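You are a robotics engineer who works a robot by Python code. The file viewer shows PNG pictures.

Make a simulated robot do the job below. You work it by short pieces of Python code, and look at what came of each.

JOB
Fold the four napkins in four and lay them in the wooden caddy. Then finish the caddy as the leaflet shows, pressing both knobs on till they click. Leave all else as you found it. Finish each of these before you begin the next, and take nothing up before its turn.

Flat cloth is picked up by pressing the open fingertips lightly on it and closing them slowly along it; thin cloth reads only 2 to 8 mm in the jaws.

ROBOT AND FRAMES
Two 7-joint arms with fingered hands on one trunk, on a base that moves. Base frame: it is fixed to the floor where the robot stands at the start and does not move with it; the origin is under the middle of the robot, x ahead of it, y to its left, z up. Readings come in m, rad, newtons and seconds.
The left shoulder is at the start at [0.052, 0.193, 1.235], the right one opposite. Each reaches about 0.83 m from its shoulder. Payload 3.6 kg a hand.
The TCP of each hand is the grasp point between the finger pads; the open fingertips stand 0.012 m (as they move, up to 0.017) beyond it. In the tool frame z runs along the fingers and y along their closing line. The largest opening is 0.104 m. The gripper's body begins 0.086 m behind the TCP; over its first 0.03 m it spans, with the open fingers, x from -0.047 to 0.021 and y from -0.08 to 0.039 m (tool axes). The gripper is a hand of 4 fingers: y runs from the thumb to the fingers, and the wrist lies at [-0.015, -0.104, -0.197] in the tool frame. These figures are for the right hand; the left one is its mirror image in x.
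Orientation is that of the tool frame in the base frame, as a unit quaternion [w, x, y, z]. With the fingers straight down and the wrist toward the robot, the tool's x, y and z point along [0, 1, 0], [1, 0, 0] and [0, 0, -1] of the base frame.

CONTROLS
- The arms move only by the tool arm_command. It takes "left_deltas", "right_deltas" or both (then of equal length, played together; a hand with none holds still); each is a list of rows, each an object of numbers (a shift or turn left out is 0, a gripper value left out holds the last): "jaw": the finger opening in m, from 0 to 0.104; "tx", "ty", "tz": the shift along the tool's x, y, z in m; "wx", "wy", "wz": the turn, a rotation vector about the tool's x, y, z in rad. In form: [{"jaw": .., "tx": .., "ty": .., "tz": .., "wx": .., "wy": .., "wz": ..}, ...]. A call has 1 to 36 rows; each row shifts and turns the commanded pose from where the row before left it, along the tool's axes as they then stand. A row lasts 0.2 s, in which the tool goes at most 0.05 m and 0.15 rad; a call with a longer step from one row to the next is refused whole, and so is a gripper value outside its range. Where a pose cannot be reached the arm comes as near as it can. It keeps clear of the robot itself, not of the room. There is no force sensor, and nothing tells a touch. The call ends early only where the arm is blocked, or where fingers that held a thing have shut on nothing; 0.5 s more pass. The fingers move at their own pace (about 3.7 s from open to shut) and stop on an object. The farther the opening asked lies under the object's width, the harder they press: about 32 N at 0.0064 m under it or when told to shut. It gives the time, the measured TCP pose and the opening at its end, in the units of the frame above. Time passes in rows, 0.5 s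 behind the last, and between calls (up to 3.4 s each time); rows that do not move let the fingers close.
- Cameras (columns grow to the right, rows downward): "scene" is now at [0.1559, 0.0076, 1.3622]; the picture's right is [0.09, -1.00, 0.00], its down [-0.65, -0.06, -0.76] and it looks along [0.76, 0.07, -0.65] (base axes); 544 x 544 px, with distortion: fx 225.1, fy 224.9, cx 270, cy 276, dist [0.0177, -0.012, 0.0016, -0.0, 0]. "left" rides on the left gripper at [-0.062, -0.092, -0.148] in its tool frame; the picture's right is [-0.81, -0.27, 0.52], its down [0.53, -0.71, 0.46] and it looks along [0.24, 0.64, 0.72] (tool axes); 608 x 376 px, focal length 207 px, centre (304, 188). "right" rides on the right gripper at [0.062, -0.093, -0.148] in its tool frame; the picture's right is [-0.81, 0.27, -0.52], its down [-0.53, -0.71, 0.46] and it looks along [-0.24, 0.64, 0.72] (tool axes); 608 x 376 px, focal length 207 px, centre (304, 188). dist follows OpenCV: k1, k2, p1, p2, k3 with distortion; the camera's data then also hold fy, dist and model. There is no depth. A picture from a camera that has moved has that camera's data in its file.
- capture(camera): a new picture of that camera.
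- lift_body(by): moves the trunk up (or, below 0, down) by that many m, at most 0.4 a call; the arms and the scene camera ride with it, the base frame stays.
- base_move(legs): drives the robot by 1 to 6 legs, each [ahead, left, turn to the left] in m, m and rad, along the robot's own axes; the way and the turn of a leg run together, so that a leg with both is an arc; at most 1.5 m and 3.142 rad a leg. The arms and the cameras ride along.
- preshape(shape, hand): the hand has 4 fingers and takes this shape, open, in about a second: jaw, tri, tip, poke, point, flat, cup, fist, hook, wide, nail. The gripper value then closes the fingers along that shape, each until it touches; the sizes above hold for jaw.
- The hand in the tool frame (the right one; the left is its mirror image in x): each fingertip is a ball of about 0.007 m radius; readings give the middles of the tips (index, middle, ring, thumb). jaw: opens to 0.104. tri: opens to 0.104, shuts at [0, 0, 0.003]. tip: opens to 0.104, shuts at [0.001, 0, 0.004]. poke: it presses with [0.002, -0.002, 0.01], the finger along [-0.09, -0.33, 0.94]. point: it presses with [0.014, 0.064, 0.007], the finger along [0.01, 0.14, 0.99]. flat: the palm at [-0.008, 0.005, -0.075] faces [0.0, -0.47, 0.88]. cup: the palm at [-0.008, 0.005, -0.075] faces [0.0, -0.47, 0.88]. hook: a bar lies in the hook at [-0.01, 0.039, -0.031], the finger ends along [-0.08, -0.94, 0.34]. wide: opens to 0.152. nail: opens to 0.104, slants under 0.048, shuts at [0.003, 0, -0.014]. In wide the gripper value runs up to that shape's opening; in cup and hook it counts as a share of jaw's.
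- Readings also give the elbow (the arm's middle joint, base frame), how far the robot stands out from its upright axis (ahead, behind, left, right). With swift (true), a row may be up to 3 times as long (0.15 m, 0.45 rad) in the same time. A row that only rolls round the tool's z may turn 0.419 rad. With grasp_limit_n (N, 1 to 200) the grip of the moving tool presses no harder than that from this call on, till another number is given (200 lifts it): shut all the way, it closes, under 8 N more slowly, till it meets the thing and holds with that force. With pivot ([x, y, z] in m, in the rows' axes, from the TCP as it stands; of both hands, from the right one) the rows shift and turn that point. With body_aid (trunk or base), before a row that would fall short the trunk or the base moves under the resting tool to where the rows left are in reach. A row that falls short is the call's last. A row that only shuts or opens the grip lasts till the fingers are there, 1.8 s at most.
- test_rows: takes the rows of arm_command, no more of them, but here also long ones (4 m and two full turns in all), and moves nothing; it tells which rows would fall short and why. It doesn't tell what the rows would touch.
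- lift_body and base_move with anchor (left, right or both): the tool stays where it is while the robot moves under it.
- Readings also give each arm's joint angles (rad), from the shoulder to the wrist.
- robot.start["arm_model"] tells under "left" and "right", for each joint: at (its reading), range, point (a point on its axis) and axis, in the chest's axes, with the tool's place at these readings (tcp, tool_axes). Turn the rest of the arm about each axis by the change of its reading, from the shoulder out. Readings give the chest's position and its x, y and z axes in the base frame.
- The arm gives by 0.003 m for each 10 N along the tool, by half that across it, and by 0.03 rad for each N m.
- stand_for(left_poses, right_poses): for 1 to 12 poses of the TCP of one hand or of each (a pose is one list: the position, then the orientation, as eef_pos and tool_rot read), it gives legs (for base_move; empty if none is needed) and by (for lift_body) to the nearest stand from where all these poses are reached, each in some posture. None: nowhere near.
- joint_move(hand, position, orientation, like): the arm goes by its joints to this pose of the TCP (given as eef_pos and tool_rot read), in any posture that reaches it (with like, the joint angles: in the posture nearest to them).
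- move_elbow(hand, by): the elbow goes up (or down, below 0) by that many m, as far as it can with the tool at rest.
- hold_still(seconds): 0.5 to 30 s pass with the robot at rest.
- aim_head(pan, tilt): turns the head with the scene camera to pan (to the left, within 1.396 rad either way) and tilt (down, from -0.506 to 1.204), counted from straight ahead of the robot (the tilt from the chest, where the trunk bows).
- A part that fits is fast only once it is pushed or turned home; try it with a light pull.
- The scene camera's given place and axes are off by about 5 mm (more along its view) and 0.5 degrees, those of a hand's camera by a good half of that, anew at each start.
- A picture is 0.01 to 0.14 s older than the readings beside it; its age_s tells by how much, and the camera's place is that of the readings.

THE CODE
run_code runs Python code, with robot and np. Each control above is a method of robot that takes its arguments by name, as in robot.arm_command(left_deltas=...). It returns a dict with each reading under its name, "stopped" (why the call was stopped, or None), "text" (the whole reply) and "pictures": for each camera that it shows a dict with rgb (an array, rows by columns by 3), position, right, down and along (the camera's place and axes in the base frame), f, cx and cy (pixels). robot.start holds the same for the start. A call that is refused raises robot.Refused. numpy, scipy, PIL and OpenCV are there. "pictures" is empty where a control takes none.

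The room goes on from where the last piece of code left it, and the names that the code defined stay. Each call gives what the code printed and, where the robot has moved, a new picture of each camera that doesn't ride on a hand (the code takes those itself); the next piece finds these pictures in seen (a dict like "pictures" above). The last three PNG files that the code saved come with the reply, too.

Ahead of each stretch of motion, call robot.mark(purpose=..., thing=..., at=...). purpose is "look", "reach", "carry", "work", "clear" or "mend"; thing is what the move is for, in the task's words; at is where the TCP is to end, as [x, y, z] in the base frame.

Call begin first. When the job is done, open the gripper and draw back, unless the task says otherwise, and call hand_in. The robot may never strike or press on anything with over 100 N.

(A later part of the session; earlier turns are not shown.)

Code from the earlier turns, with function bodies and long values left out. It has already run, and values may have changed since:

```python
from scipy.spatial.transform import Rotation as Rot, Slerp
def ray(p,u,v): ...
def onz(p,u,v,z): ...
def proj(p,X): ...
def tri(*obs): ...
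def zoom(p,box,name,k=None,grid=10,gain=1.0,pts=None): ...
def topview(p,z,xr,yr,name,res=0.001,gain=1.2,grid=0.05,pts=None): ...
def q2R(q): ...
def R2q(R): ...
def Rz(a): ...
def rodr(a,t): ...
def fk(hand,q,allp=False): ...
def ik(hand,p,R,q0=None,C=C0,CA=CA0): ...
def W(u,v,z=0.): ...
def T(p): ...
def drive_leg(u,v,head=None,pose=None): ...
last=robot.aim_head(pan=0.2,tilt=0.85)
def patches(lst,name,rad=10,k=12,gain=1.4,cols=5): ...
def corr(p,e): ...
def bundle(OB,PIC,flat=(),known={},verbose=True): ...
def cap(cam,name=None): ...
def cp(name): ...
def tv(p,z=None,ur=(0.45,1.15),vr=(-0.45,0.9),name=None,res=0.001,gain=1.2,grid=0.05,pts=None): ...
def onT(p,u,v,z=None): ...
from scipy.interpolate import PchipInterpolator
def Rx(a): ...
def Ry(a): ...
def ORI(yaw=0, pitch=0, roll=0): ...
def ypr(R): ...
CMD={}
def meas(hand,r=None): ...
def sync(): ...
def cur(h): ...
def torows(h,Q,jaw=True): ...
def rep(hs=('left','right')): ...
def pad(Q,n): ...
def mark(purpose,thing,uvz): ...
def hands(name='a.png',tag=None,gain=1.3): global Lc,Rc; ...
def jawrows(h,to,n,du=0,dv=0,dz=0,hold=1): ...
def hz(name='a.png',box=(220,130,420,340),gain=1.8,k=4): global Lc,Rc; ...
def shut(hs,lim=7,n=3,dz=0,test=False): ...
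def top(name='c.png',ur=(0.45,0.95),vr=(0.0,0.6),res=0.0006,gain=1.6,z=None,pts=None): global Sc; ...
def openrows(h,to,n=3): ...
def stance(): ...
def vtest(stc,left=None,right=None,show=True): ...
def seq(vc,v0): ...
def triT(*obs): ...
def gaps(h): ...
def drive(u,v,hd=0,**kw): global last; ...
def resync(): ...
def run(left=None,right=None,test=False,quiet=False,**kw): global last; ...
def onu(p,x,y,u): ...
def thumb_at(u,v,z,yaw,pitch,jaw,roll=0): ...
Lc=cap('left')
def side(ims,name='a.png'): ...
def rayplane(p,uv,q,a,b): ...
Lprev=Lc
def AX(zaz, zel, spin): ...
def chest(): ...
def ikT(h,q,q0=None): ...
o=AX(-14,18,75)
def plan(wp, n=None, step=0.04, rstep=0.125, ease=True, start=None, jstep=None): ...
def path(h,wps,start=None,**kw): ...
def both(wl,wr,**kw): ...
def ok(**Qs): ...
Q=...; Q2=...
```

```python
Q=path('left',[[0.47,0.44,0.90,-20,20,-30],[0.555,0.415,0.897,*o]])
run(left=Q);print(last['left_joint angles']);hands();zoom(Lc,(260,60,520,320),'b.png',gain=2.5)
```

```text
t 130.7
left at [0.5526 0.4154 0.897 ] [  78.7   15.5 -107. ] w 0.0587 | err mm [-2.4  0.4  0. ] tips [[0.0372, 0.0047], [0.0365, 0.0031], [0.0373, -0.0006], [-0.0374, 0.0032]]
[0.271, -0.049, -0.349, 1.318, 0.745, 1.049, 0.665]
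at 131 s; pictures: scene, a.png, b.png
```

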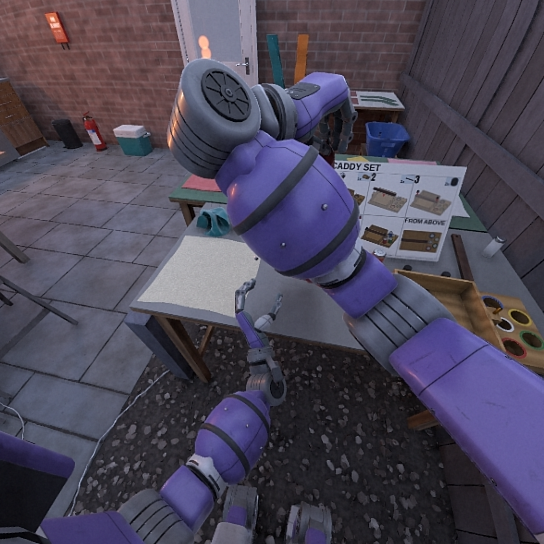

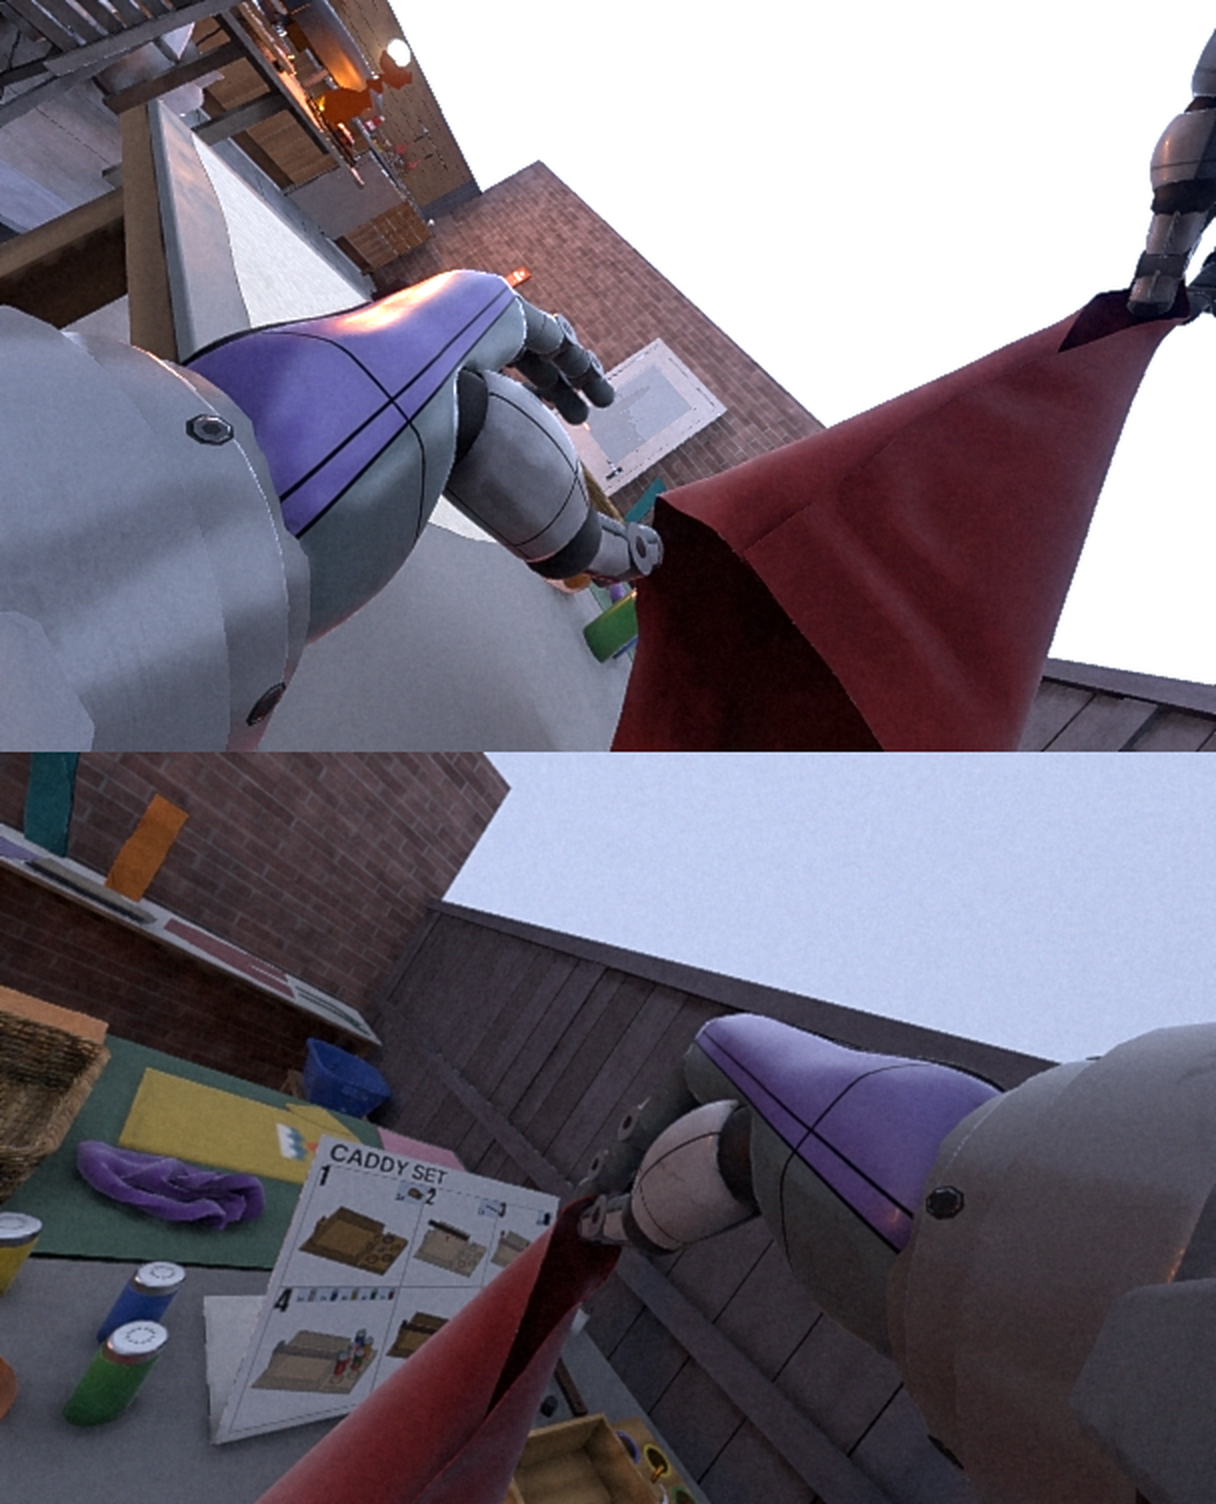

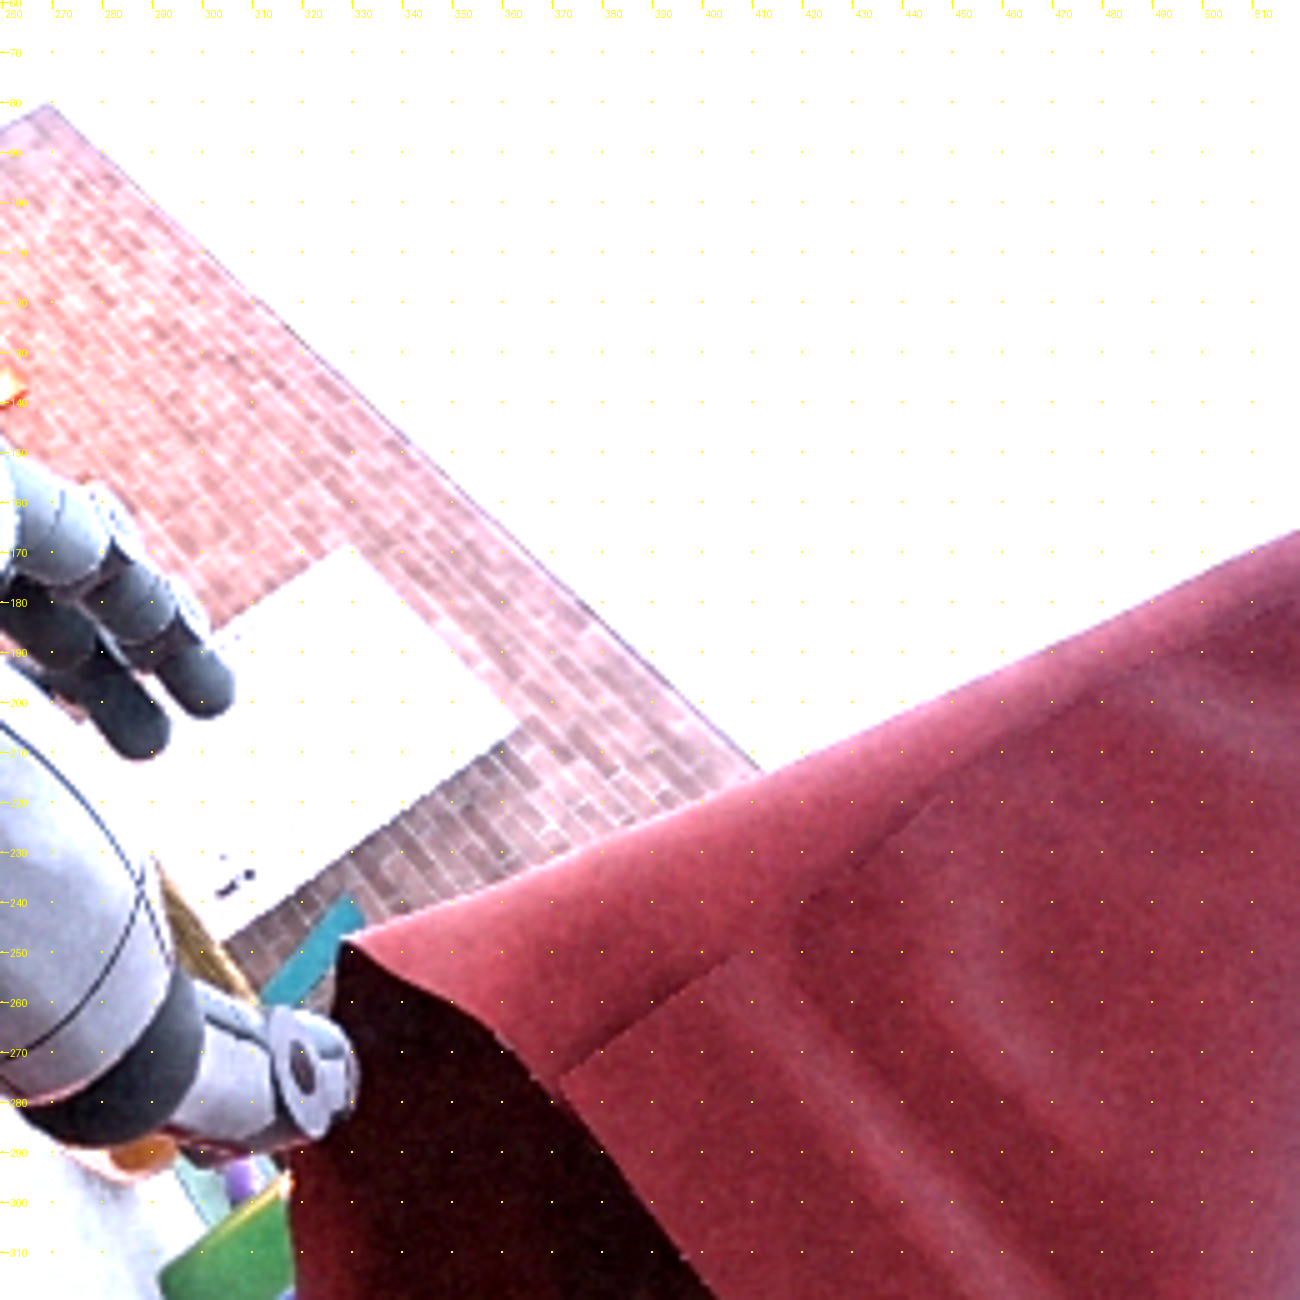

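```python
print(triT((Lprev,340.5,198.5),(Lc,371.5,275.5)),triT((Lprev,331,218),(Lc,327.5,247.5)),triT((Lprev,336,205.5),(Lc,354,262)))
print(T(Lc['position']))
```

```text
(array([0.5545, 0.3553, 0.9168]), [0.0012, 0.0012]) (array([0.6191, 0.4027, 0.9097]), [0.0007, 0.0007]) (array([0.5759, 0.3716, 0.916 ]), [0.0009, 0.0009])
[0.37939069 0.35768352 0.88941667]
at 131 s; pictures: none, as the robot has not moved
```

```python
for az in (15,8,0):
    o=AX(az,20,80)
    Q=path('left',[[0.572,0.38,0.897,*o,0.045],[0.579,0.372,0.91,*o,0.042],[0.579,0.372,0.935]],n=9)
    if ok(left=Q): print(az);break
run(left=Q);hands();zoom(Lc,(240,150,440,350),'b.png',gain=2.5,grid=0)
```

```text
15
STOPPED stopped in row 3 (left hand): the arm was blocked (arm near the robot's body); the commanded pose is now the measured one 
left at [0.5528 0.4154 0.8975] [  82.    15.2 -107.9] w 0.0583 | err mm [-26.2  43.4 -37.5] tips [[0.0361, 0.0047], [0.0365, 0.004], [0.0373, -0.0006], [-0.0381, 0.0033]]
Traceback (most recent call last):
  File "code60", line 6, in <module>
    run(left=Q);hands();zoom(Lc,(240,150,440,350),'b.png',gain=2.5,grid=0)
    ~~~^^^^^^^^
  File "code38", line 23, in run
    print('STOPPED',last['stopped'],last['text'].split('t: ')[0][:400]);rep(Qs);resync();raise RuntimeError('stopped')
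                                                                                         ^^^^^^^^^^^^^^^^^^^^^^^^^^^^^
RuntimeError: stopped
at 132 s; pictures: scene
```

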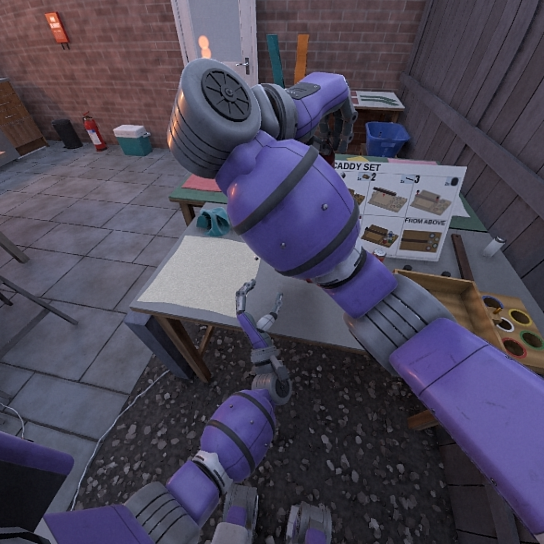

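```python
e0=last['left_elbow'];last=robot.move_elbow(hand='left',by=0.05);print(e0,last['left_elbow'],last['left_joint angles'],last['stopped']);resync();CMD['left'][2]=0.058
o=AX(0,20,80)
Q=path('left',[[0.572,0.38,0.897,*o,0.045],[0.579,0.372,0.91,*o,0.042],[0.579,0.372,0.935]],n=9)
run(left=Q);hands();zoom(Lc,(240,150,440,350),'b.png',gain=2.5,grid=0)
```

```text
[0.028, 0.48, 0.922] [0.151, 0.615, 0.97] [0.894, 0.349, -1.585, 1.279, 1.887, 1.876, 0.45] None
t 136.1
left at [0.5794 0.3715 0.9345] [  93.4    9.4 -110.1] w 0.0428 | err mm [ 0.4 -0.5 -0.5] tips [[0.0278, 0.004], [0.0282, 0.004], [0.0294, 0.0005], [-0.0289, 0.0026]]
at 137 s; pictures: scene, a.png, b.png
```

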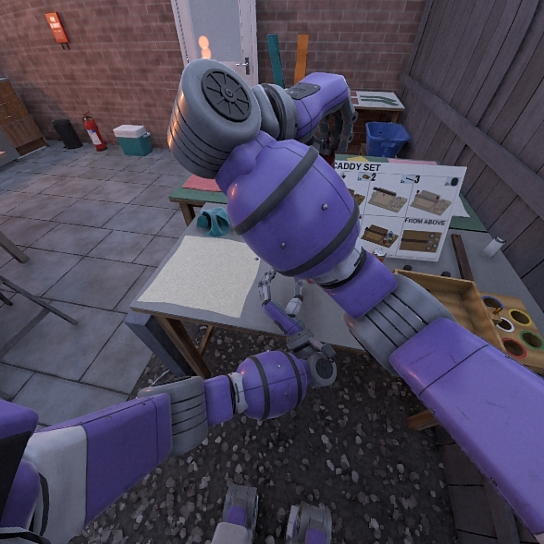

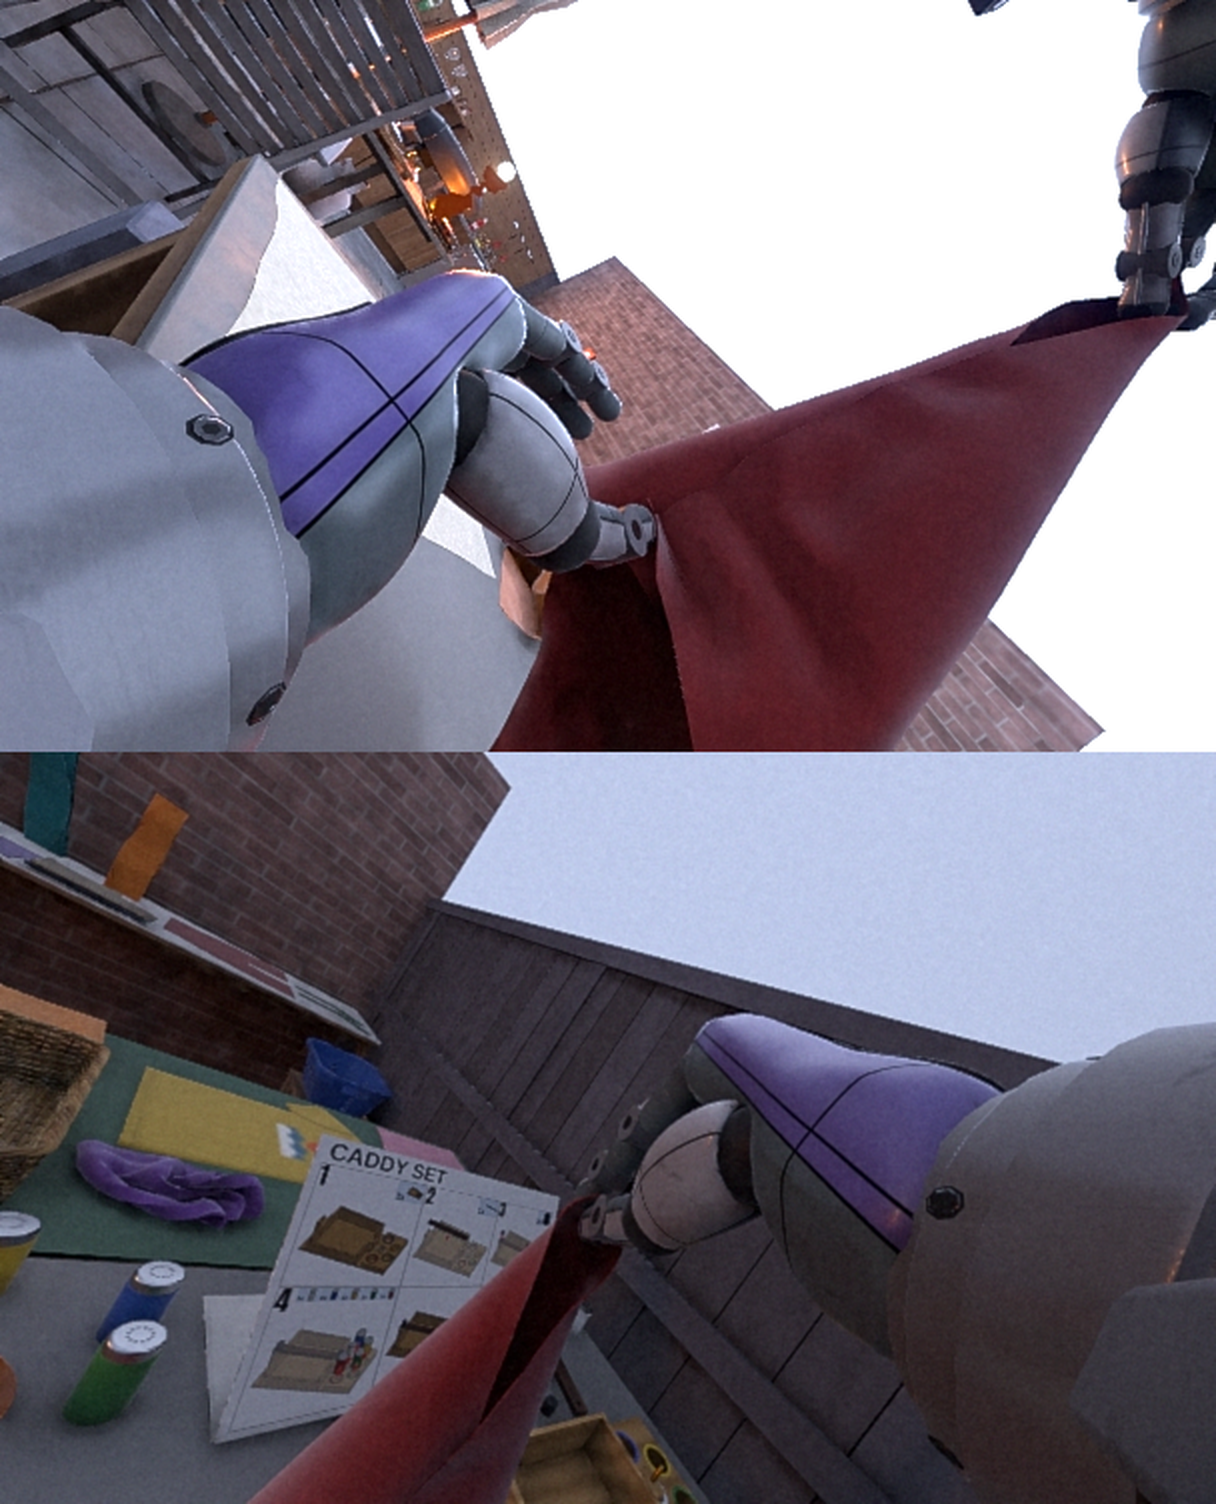

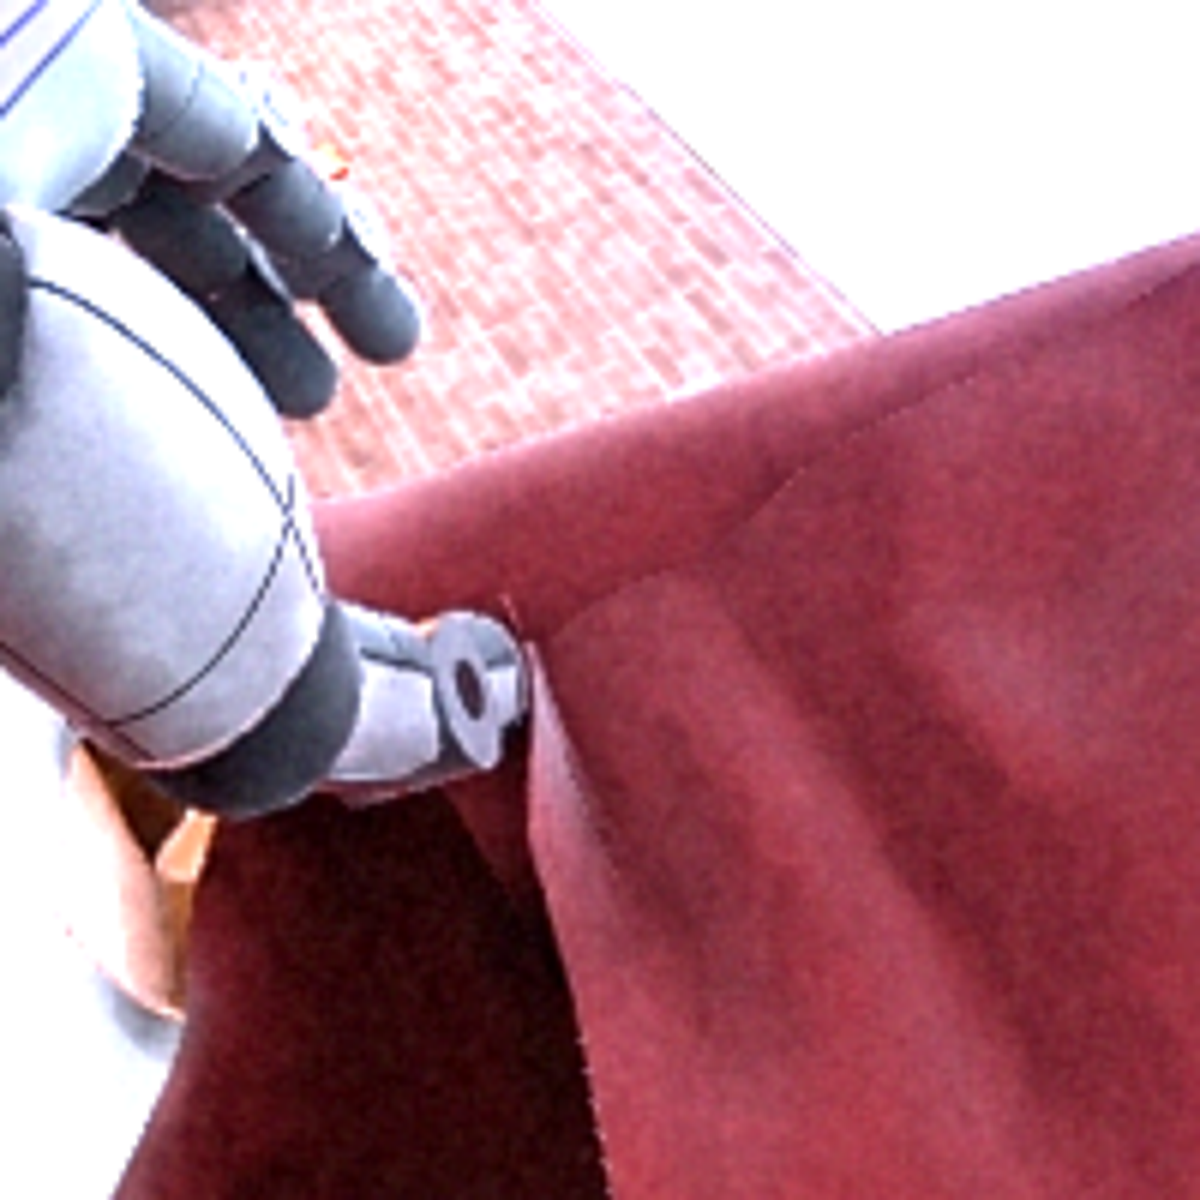

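```python
def thumbpos(h):
    p,R=meas(h);return T(p+R@np.array(last[h+'_fingertips'][3]))
tp=thumbpos('left');print(tp)
w=[]
for (az,el,sp),d in (((-12,20,50),(0.0,-0.005,0.002)),((-25,22,15),(0.002,-0.011,0.004))):
    o=AX(az,el,sp);w.append(thumb_at(*(tp+d),o[0],o[1],0.045,o[2]))
Q=path('left',w)
if run(left=Q,test=True):
    run(left=Q);print(last['left_joint angles']);hands();zoom(Lc,(240,150,440,350),'b.png',gain=2.5,grid=0)
```

```text
[0.58353034 0.34303298 0.93057874]
every row is in reach
t 139.8
left at [0.5762 0.344  0.9598] [ 119.1   63.5 -146.8] w 0.0446 | err mm [-0.3 -0.8 -0.3] tips [[0.0288, 0.0037], [0.0296, 0.0033], [0.0302, -0.0004], [-0.03, 0.0026]]
[0.951, 0.274, -1.456, 0.963, 1.178, 1.752, -0.138]
at 140 s; pictures: scene, a.png, b.png
```

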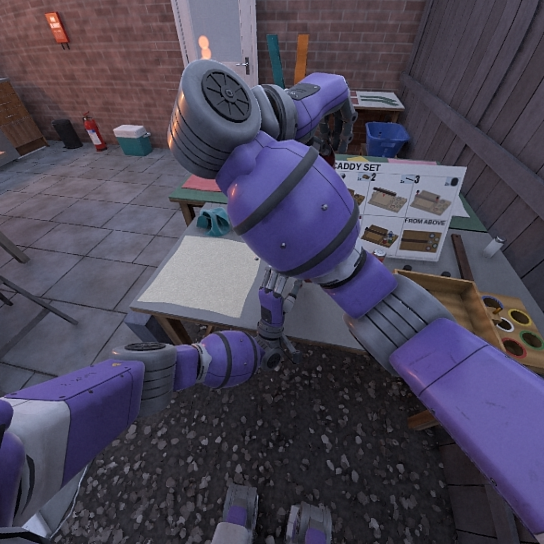

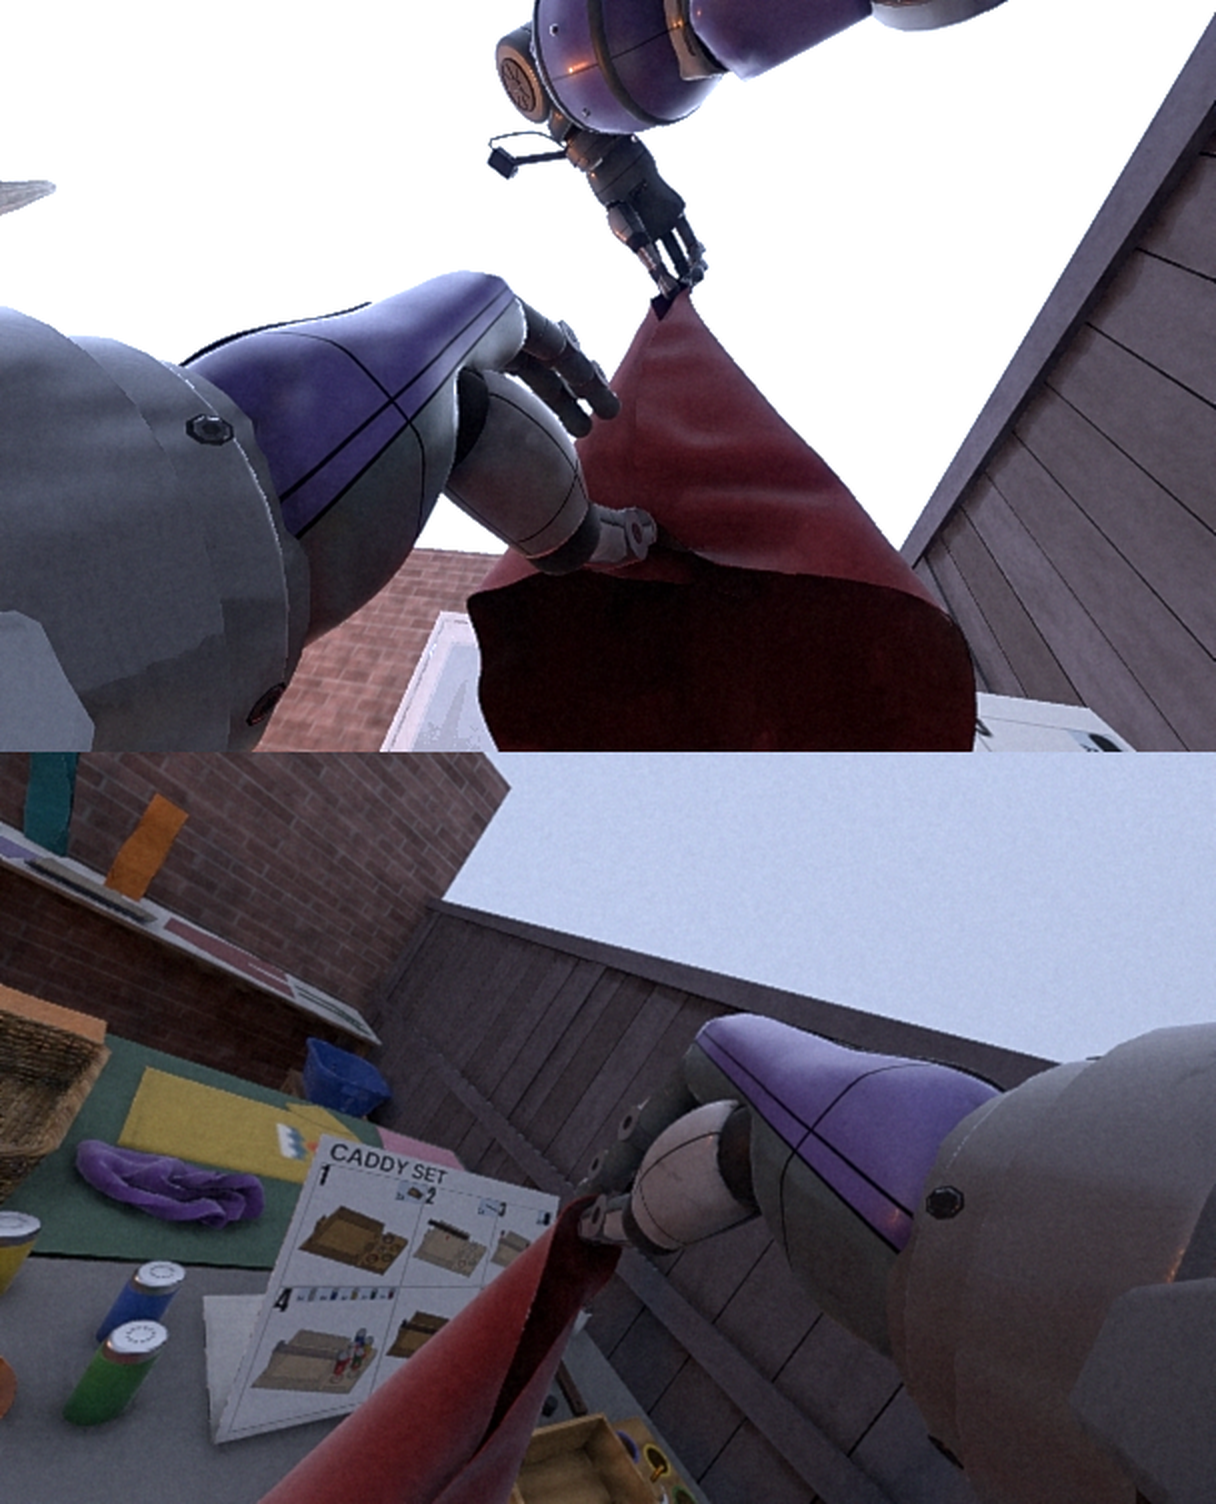

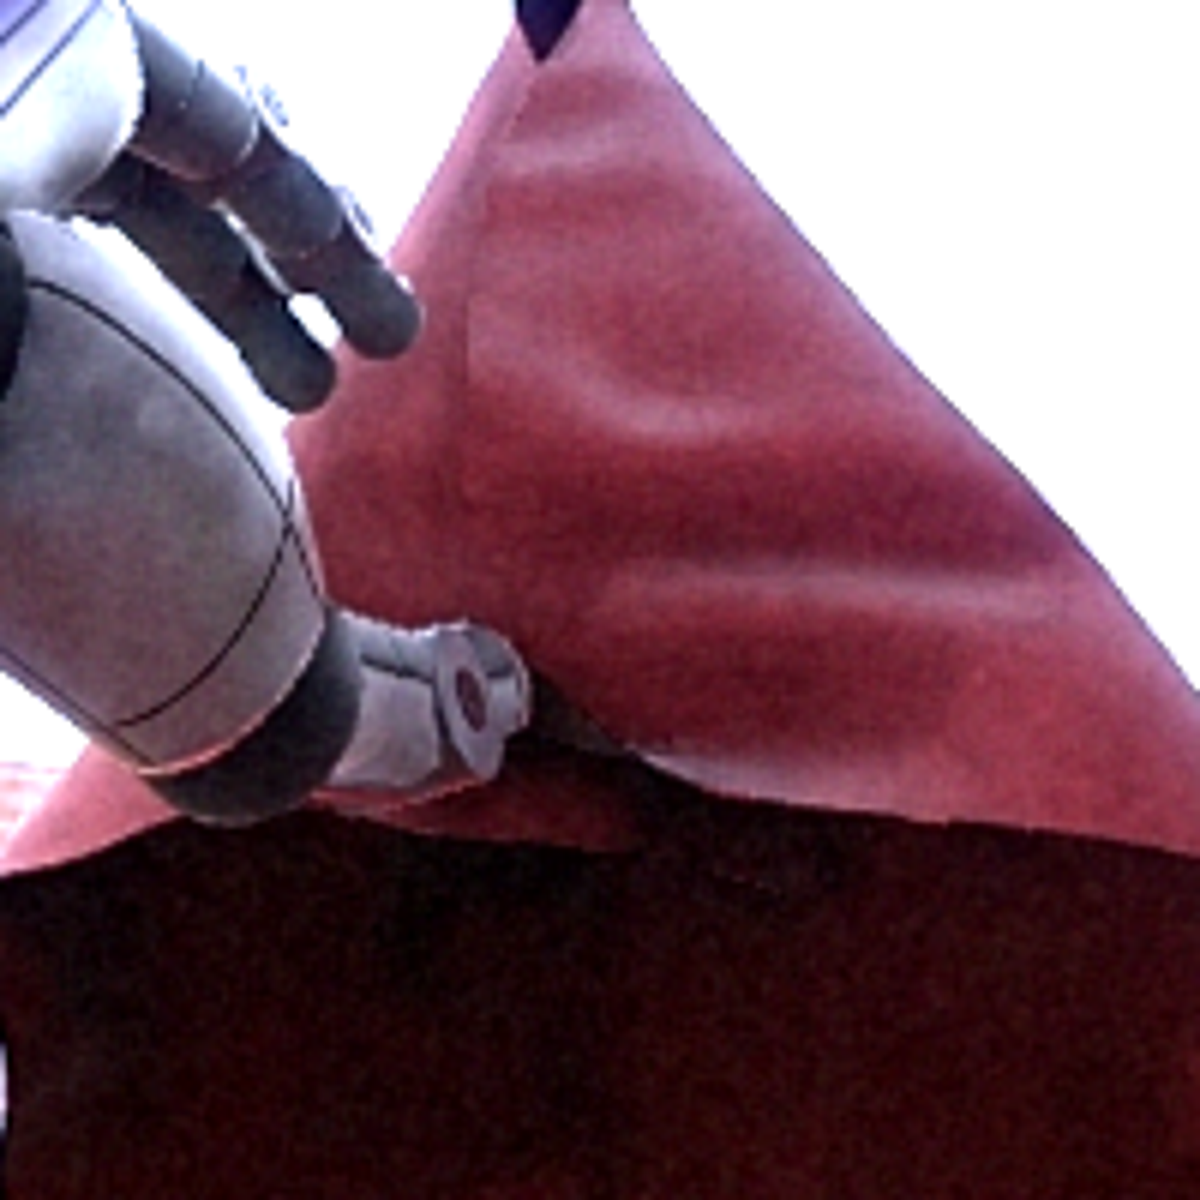

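```python
shut(('left',),7,n=3);print(gaps('left'));hands();zoom(Lc,(240,150,440,350),'b.png',gain=2.5,grid=0)
```

```text
t 142.9
left at [0.5767 0.3447 0.9599] [ 118.8   63.4 -146.4] w 0.0 | err mm [ 0.2 -0.1 -0.2] tips [[0.0025, 0.0038], [0.0005, 0.0045], [0.0004, -0.0002], [-0.0043, 0.0041]]
[0.0068 0.0048 0.0047]
at 144 s; pictures: scene, a.png, b.png
```

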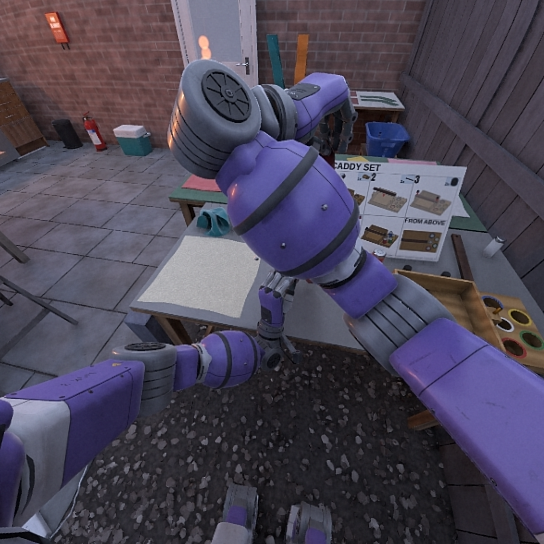

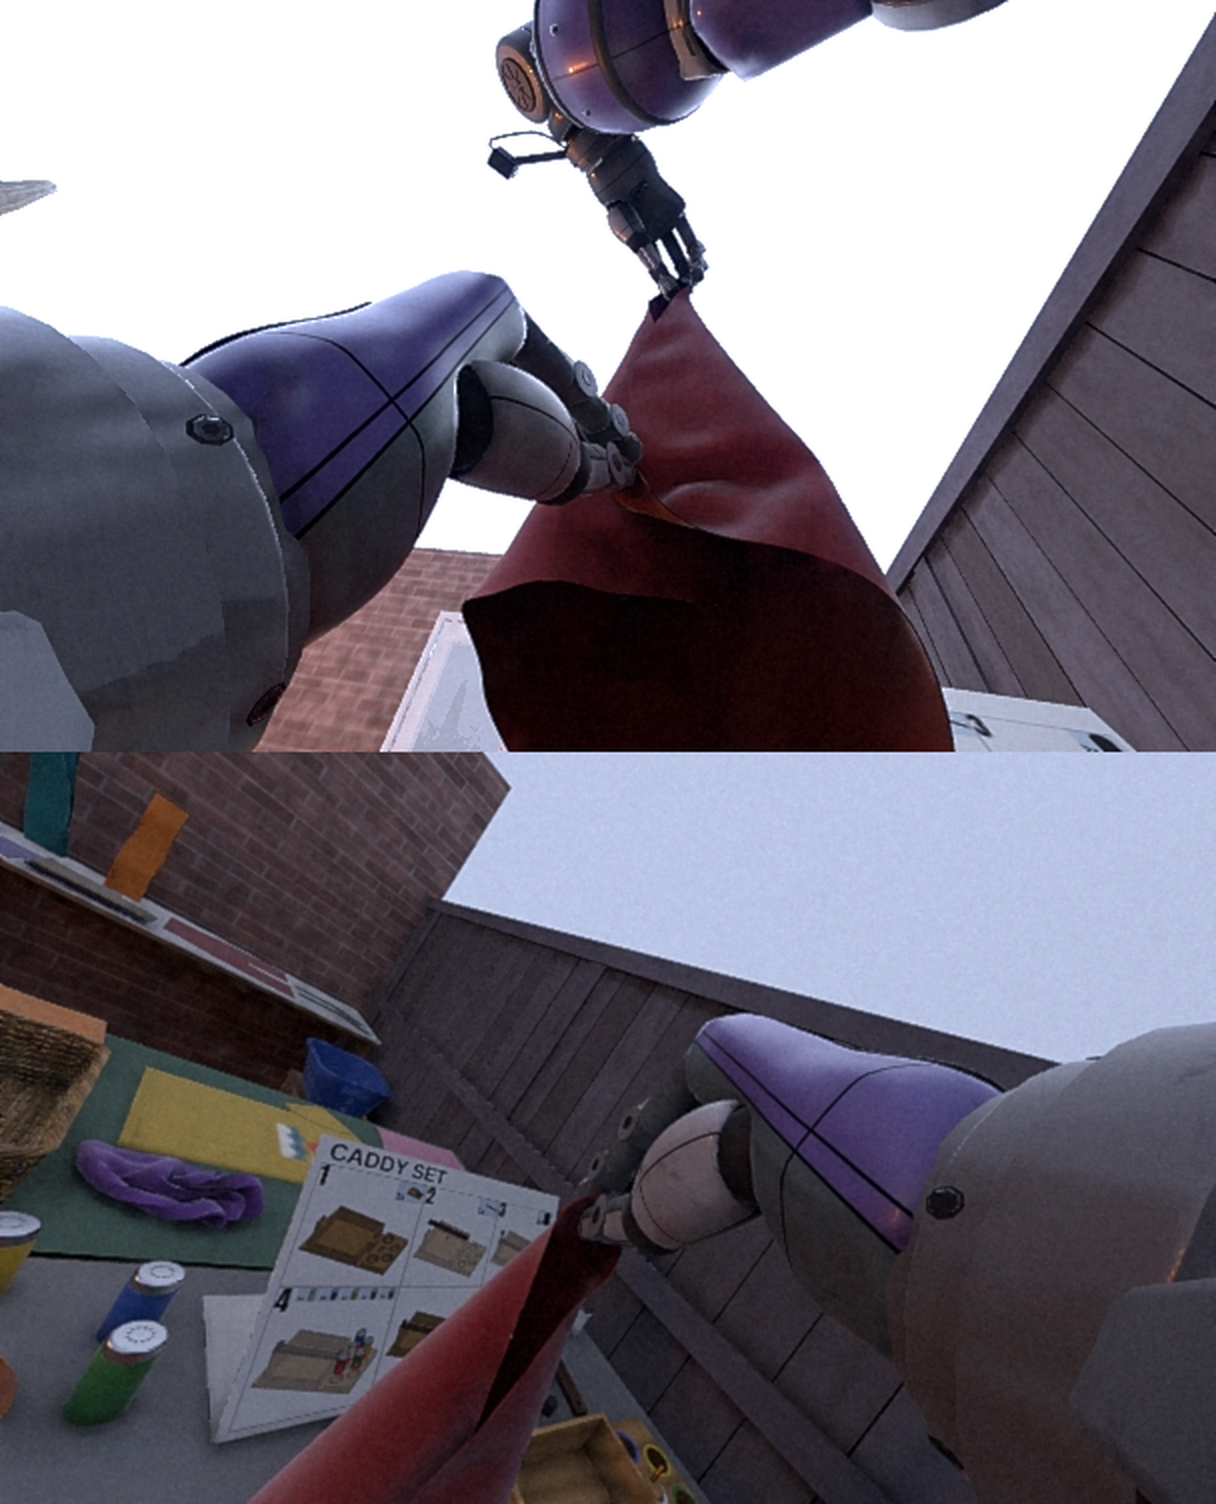

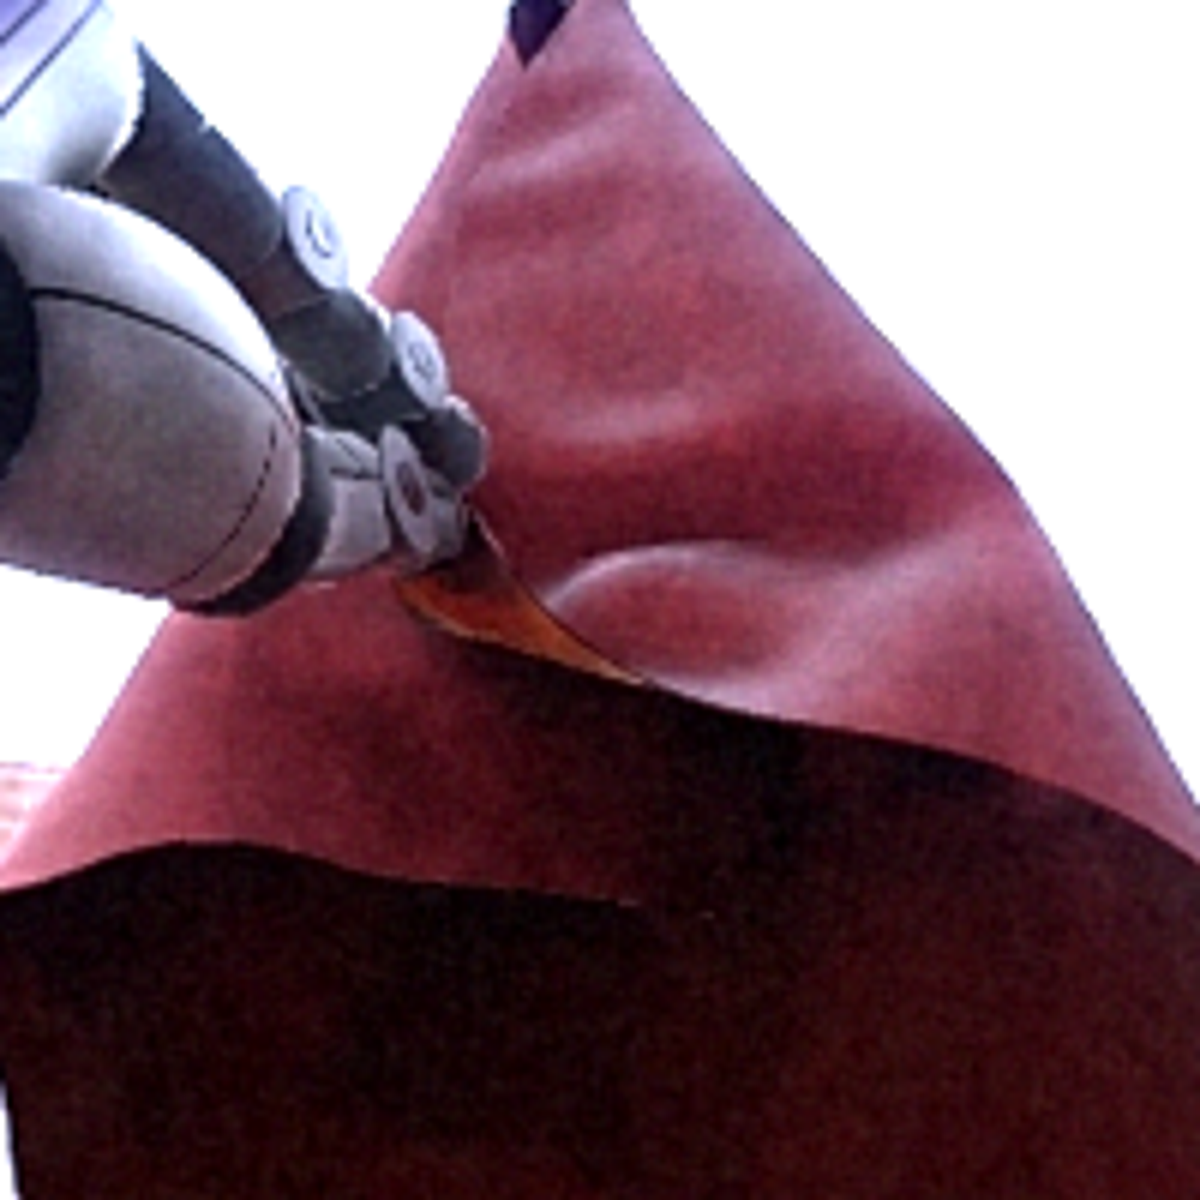

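```python
c=cur('left')
run(left=path('left',[[c[0]-0.035,c[1]+0.03,c[2]+0.015]],n=5));print(gaps('left'));hands();zoom(Lc,(240,150,440,350),'b.png',gain=2.5,grid=0)
```

```text
t 147.4
left at [0.5411 0.374  0.9753] [ 118.8   63.6 -146.4] w 0.0 | err mm [-0.4 -0.7  0.2] tips [[0.0025, 0.0038], [0.0005, 0.0045], [0.0004, -0.0002], [-0.0043, 0.0041]]
[0.0068 0.0048 0.0047]
at 148 s; pictures: scene, a.png, b.png
```

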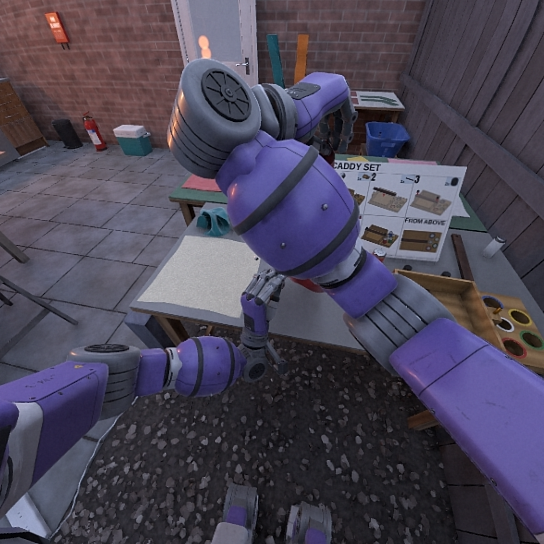

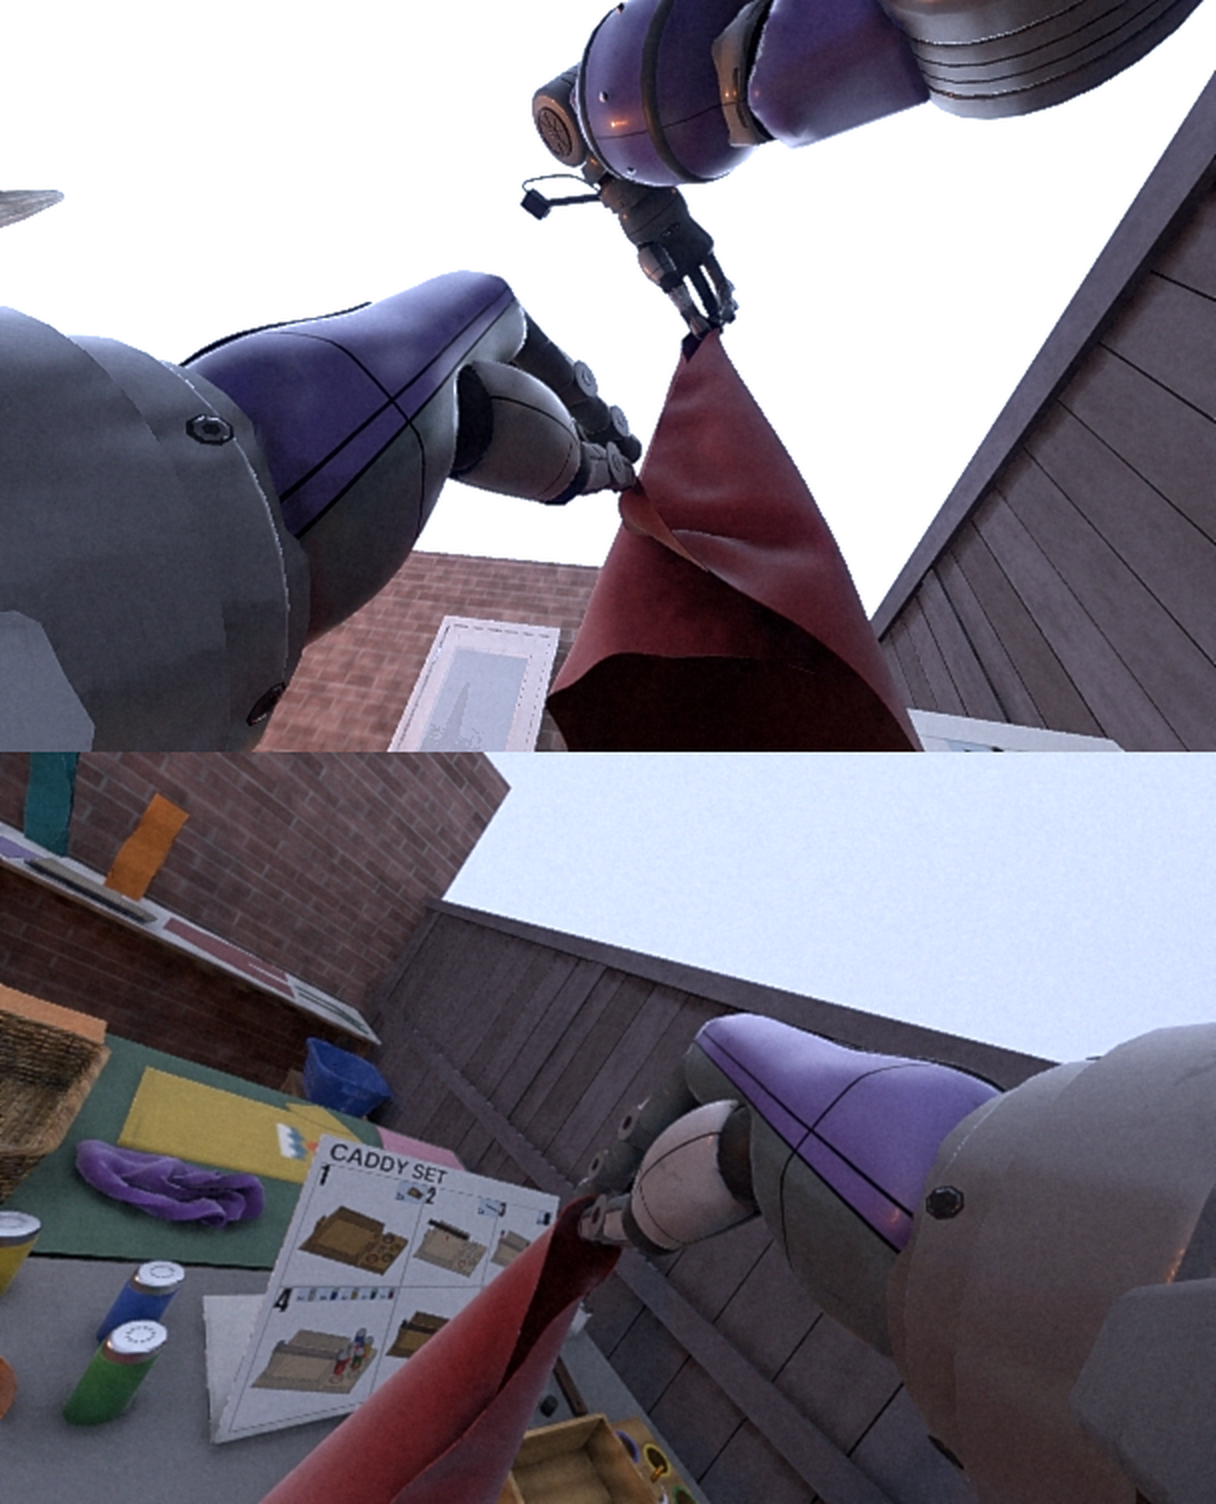

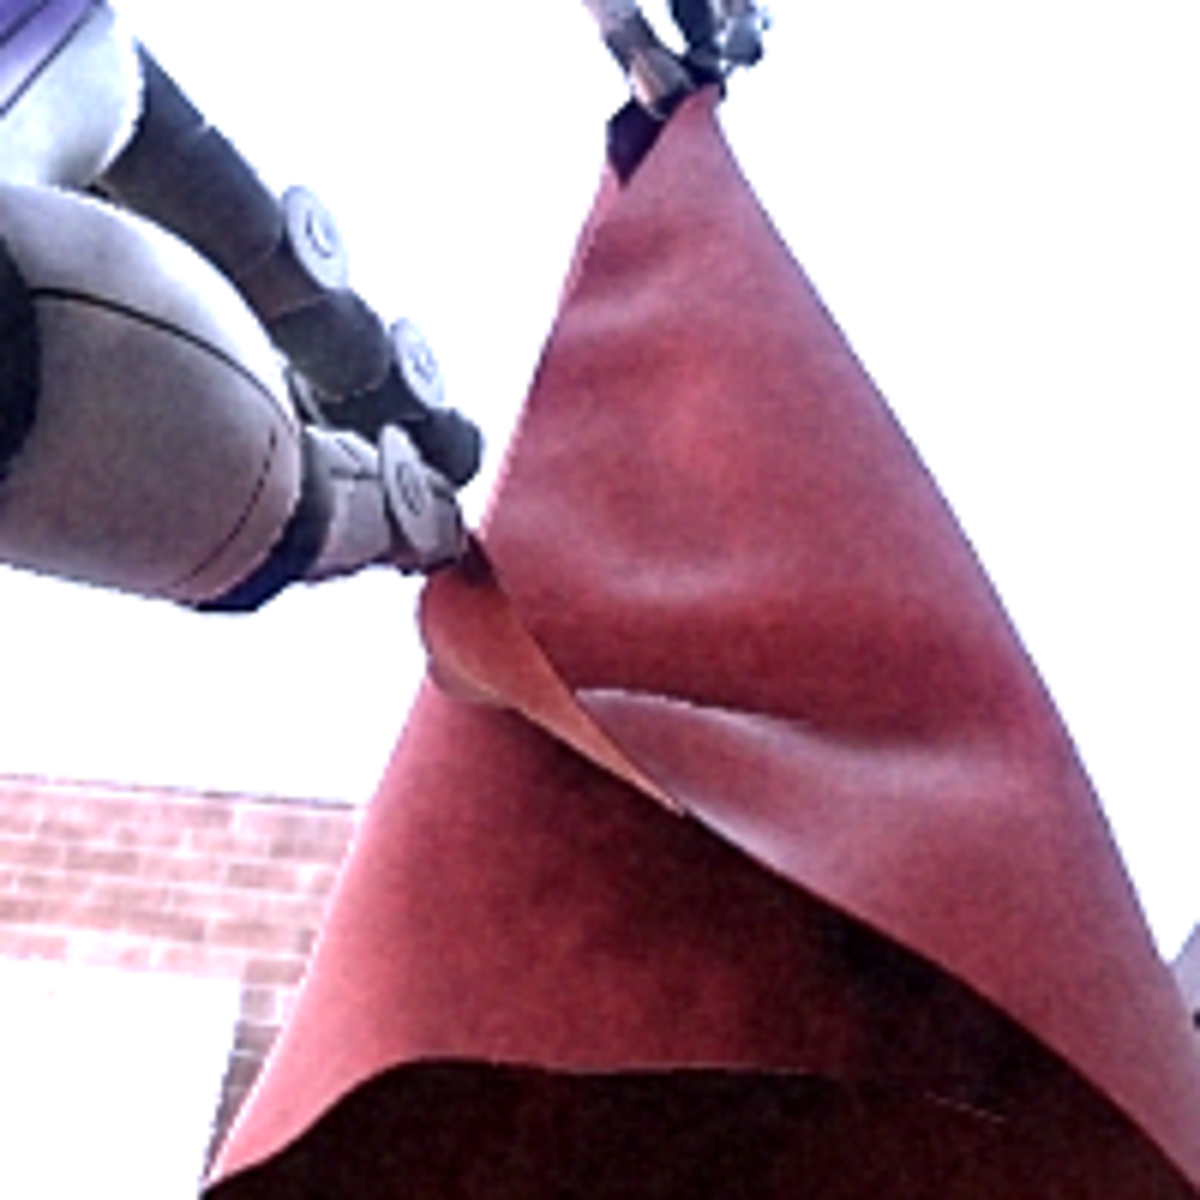

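```python
mark('work','red napkin',[0.53,0.15,1.115])
Q=both([[0.55,0.415,1.04,-40,85,0],[0.53,0.435,1.115,-55,58,0]],[[0.60,0.23,1.195,10,50,0],[0.53,0.155,1.115,55,55,0]],n=20)
if run(**Q,test=True):
    run(**Q);print(gaps('left'),gaps('right'));hands();Sc=cap('scene');zoom(Sc,(180,170,460,410),'b.png',grid=0,gain=1.8)
```

```text
every row is in reach
t 153.6
left at [0.5297 0.435  1.1147] [-55.2  58.    0.1] w 0.0 | err mm [-0.3  0.  -0.3] tips [[0.0048, 0.005], [0.0032, 0.0041], [0.0044, -0.0005], [-0.0045, 0.0033]]
right at [0.5295 0.1542 1.1152] [54.7 55.   0.3] w 0.0 | err mm [-0.5 -0.8  0.2] tips [[0.0038, 0.0039], [0.0032, 0.0052], [0.0002, 0.0004], [-0.0081, 0.0033]]
[0.0093 0.0077 0.0089] [0.0119 0.0113 0.0083]
at 156 s; pictures: scene, a.png, b.png
```

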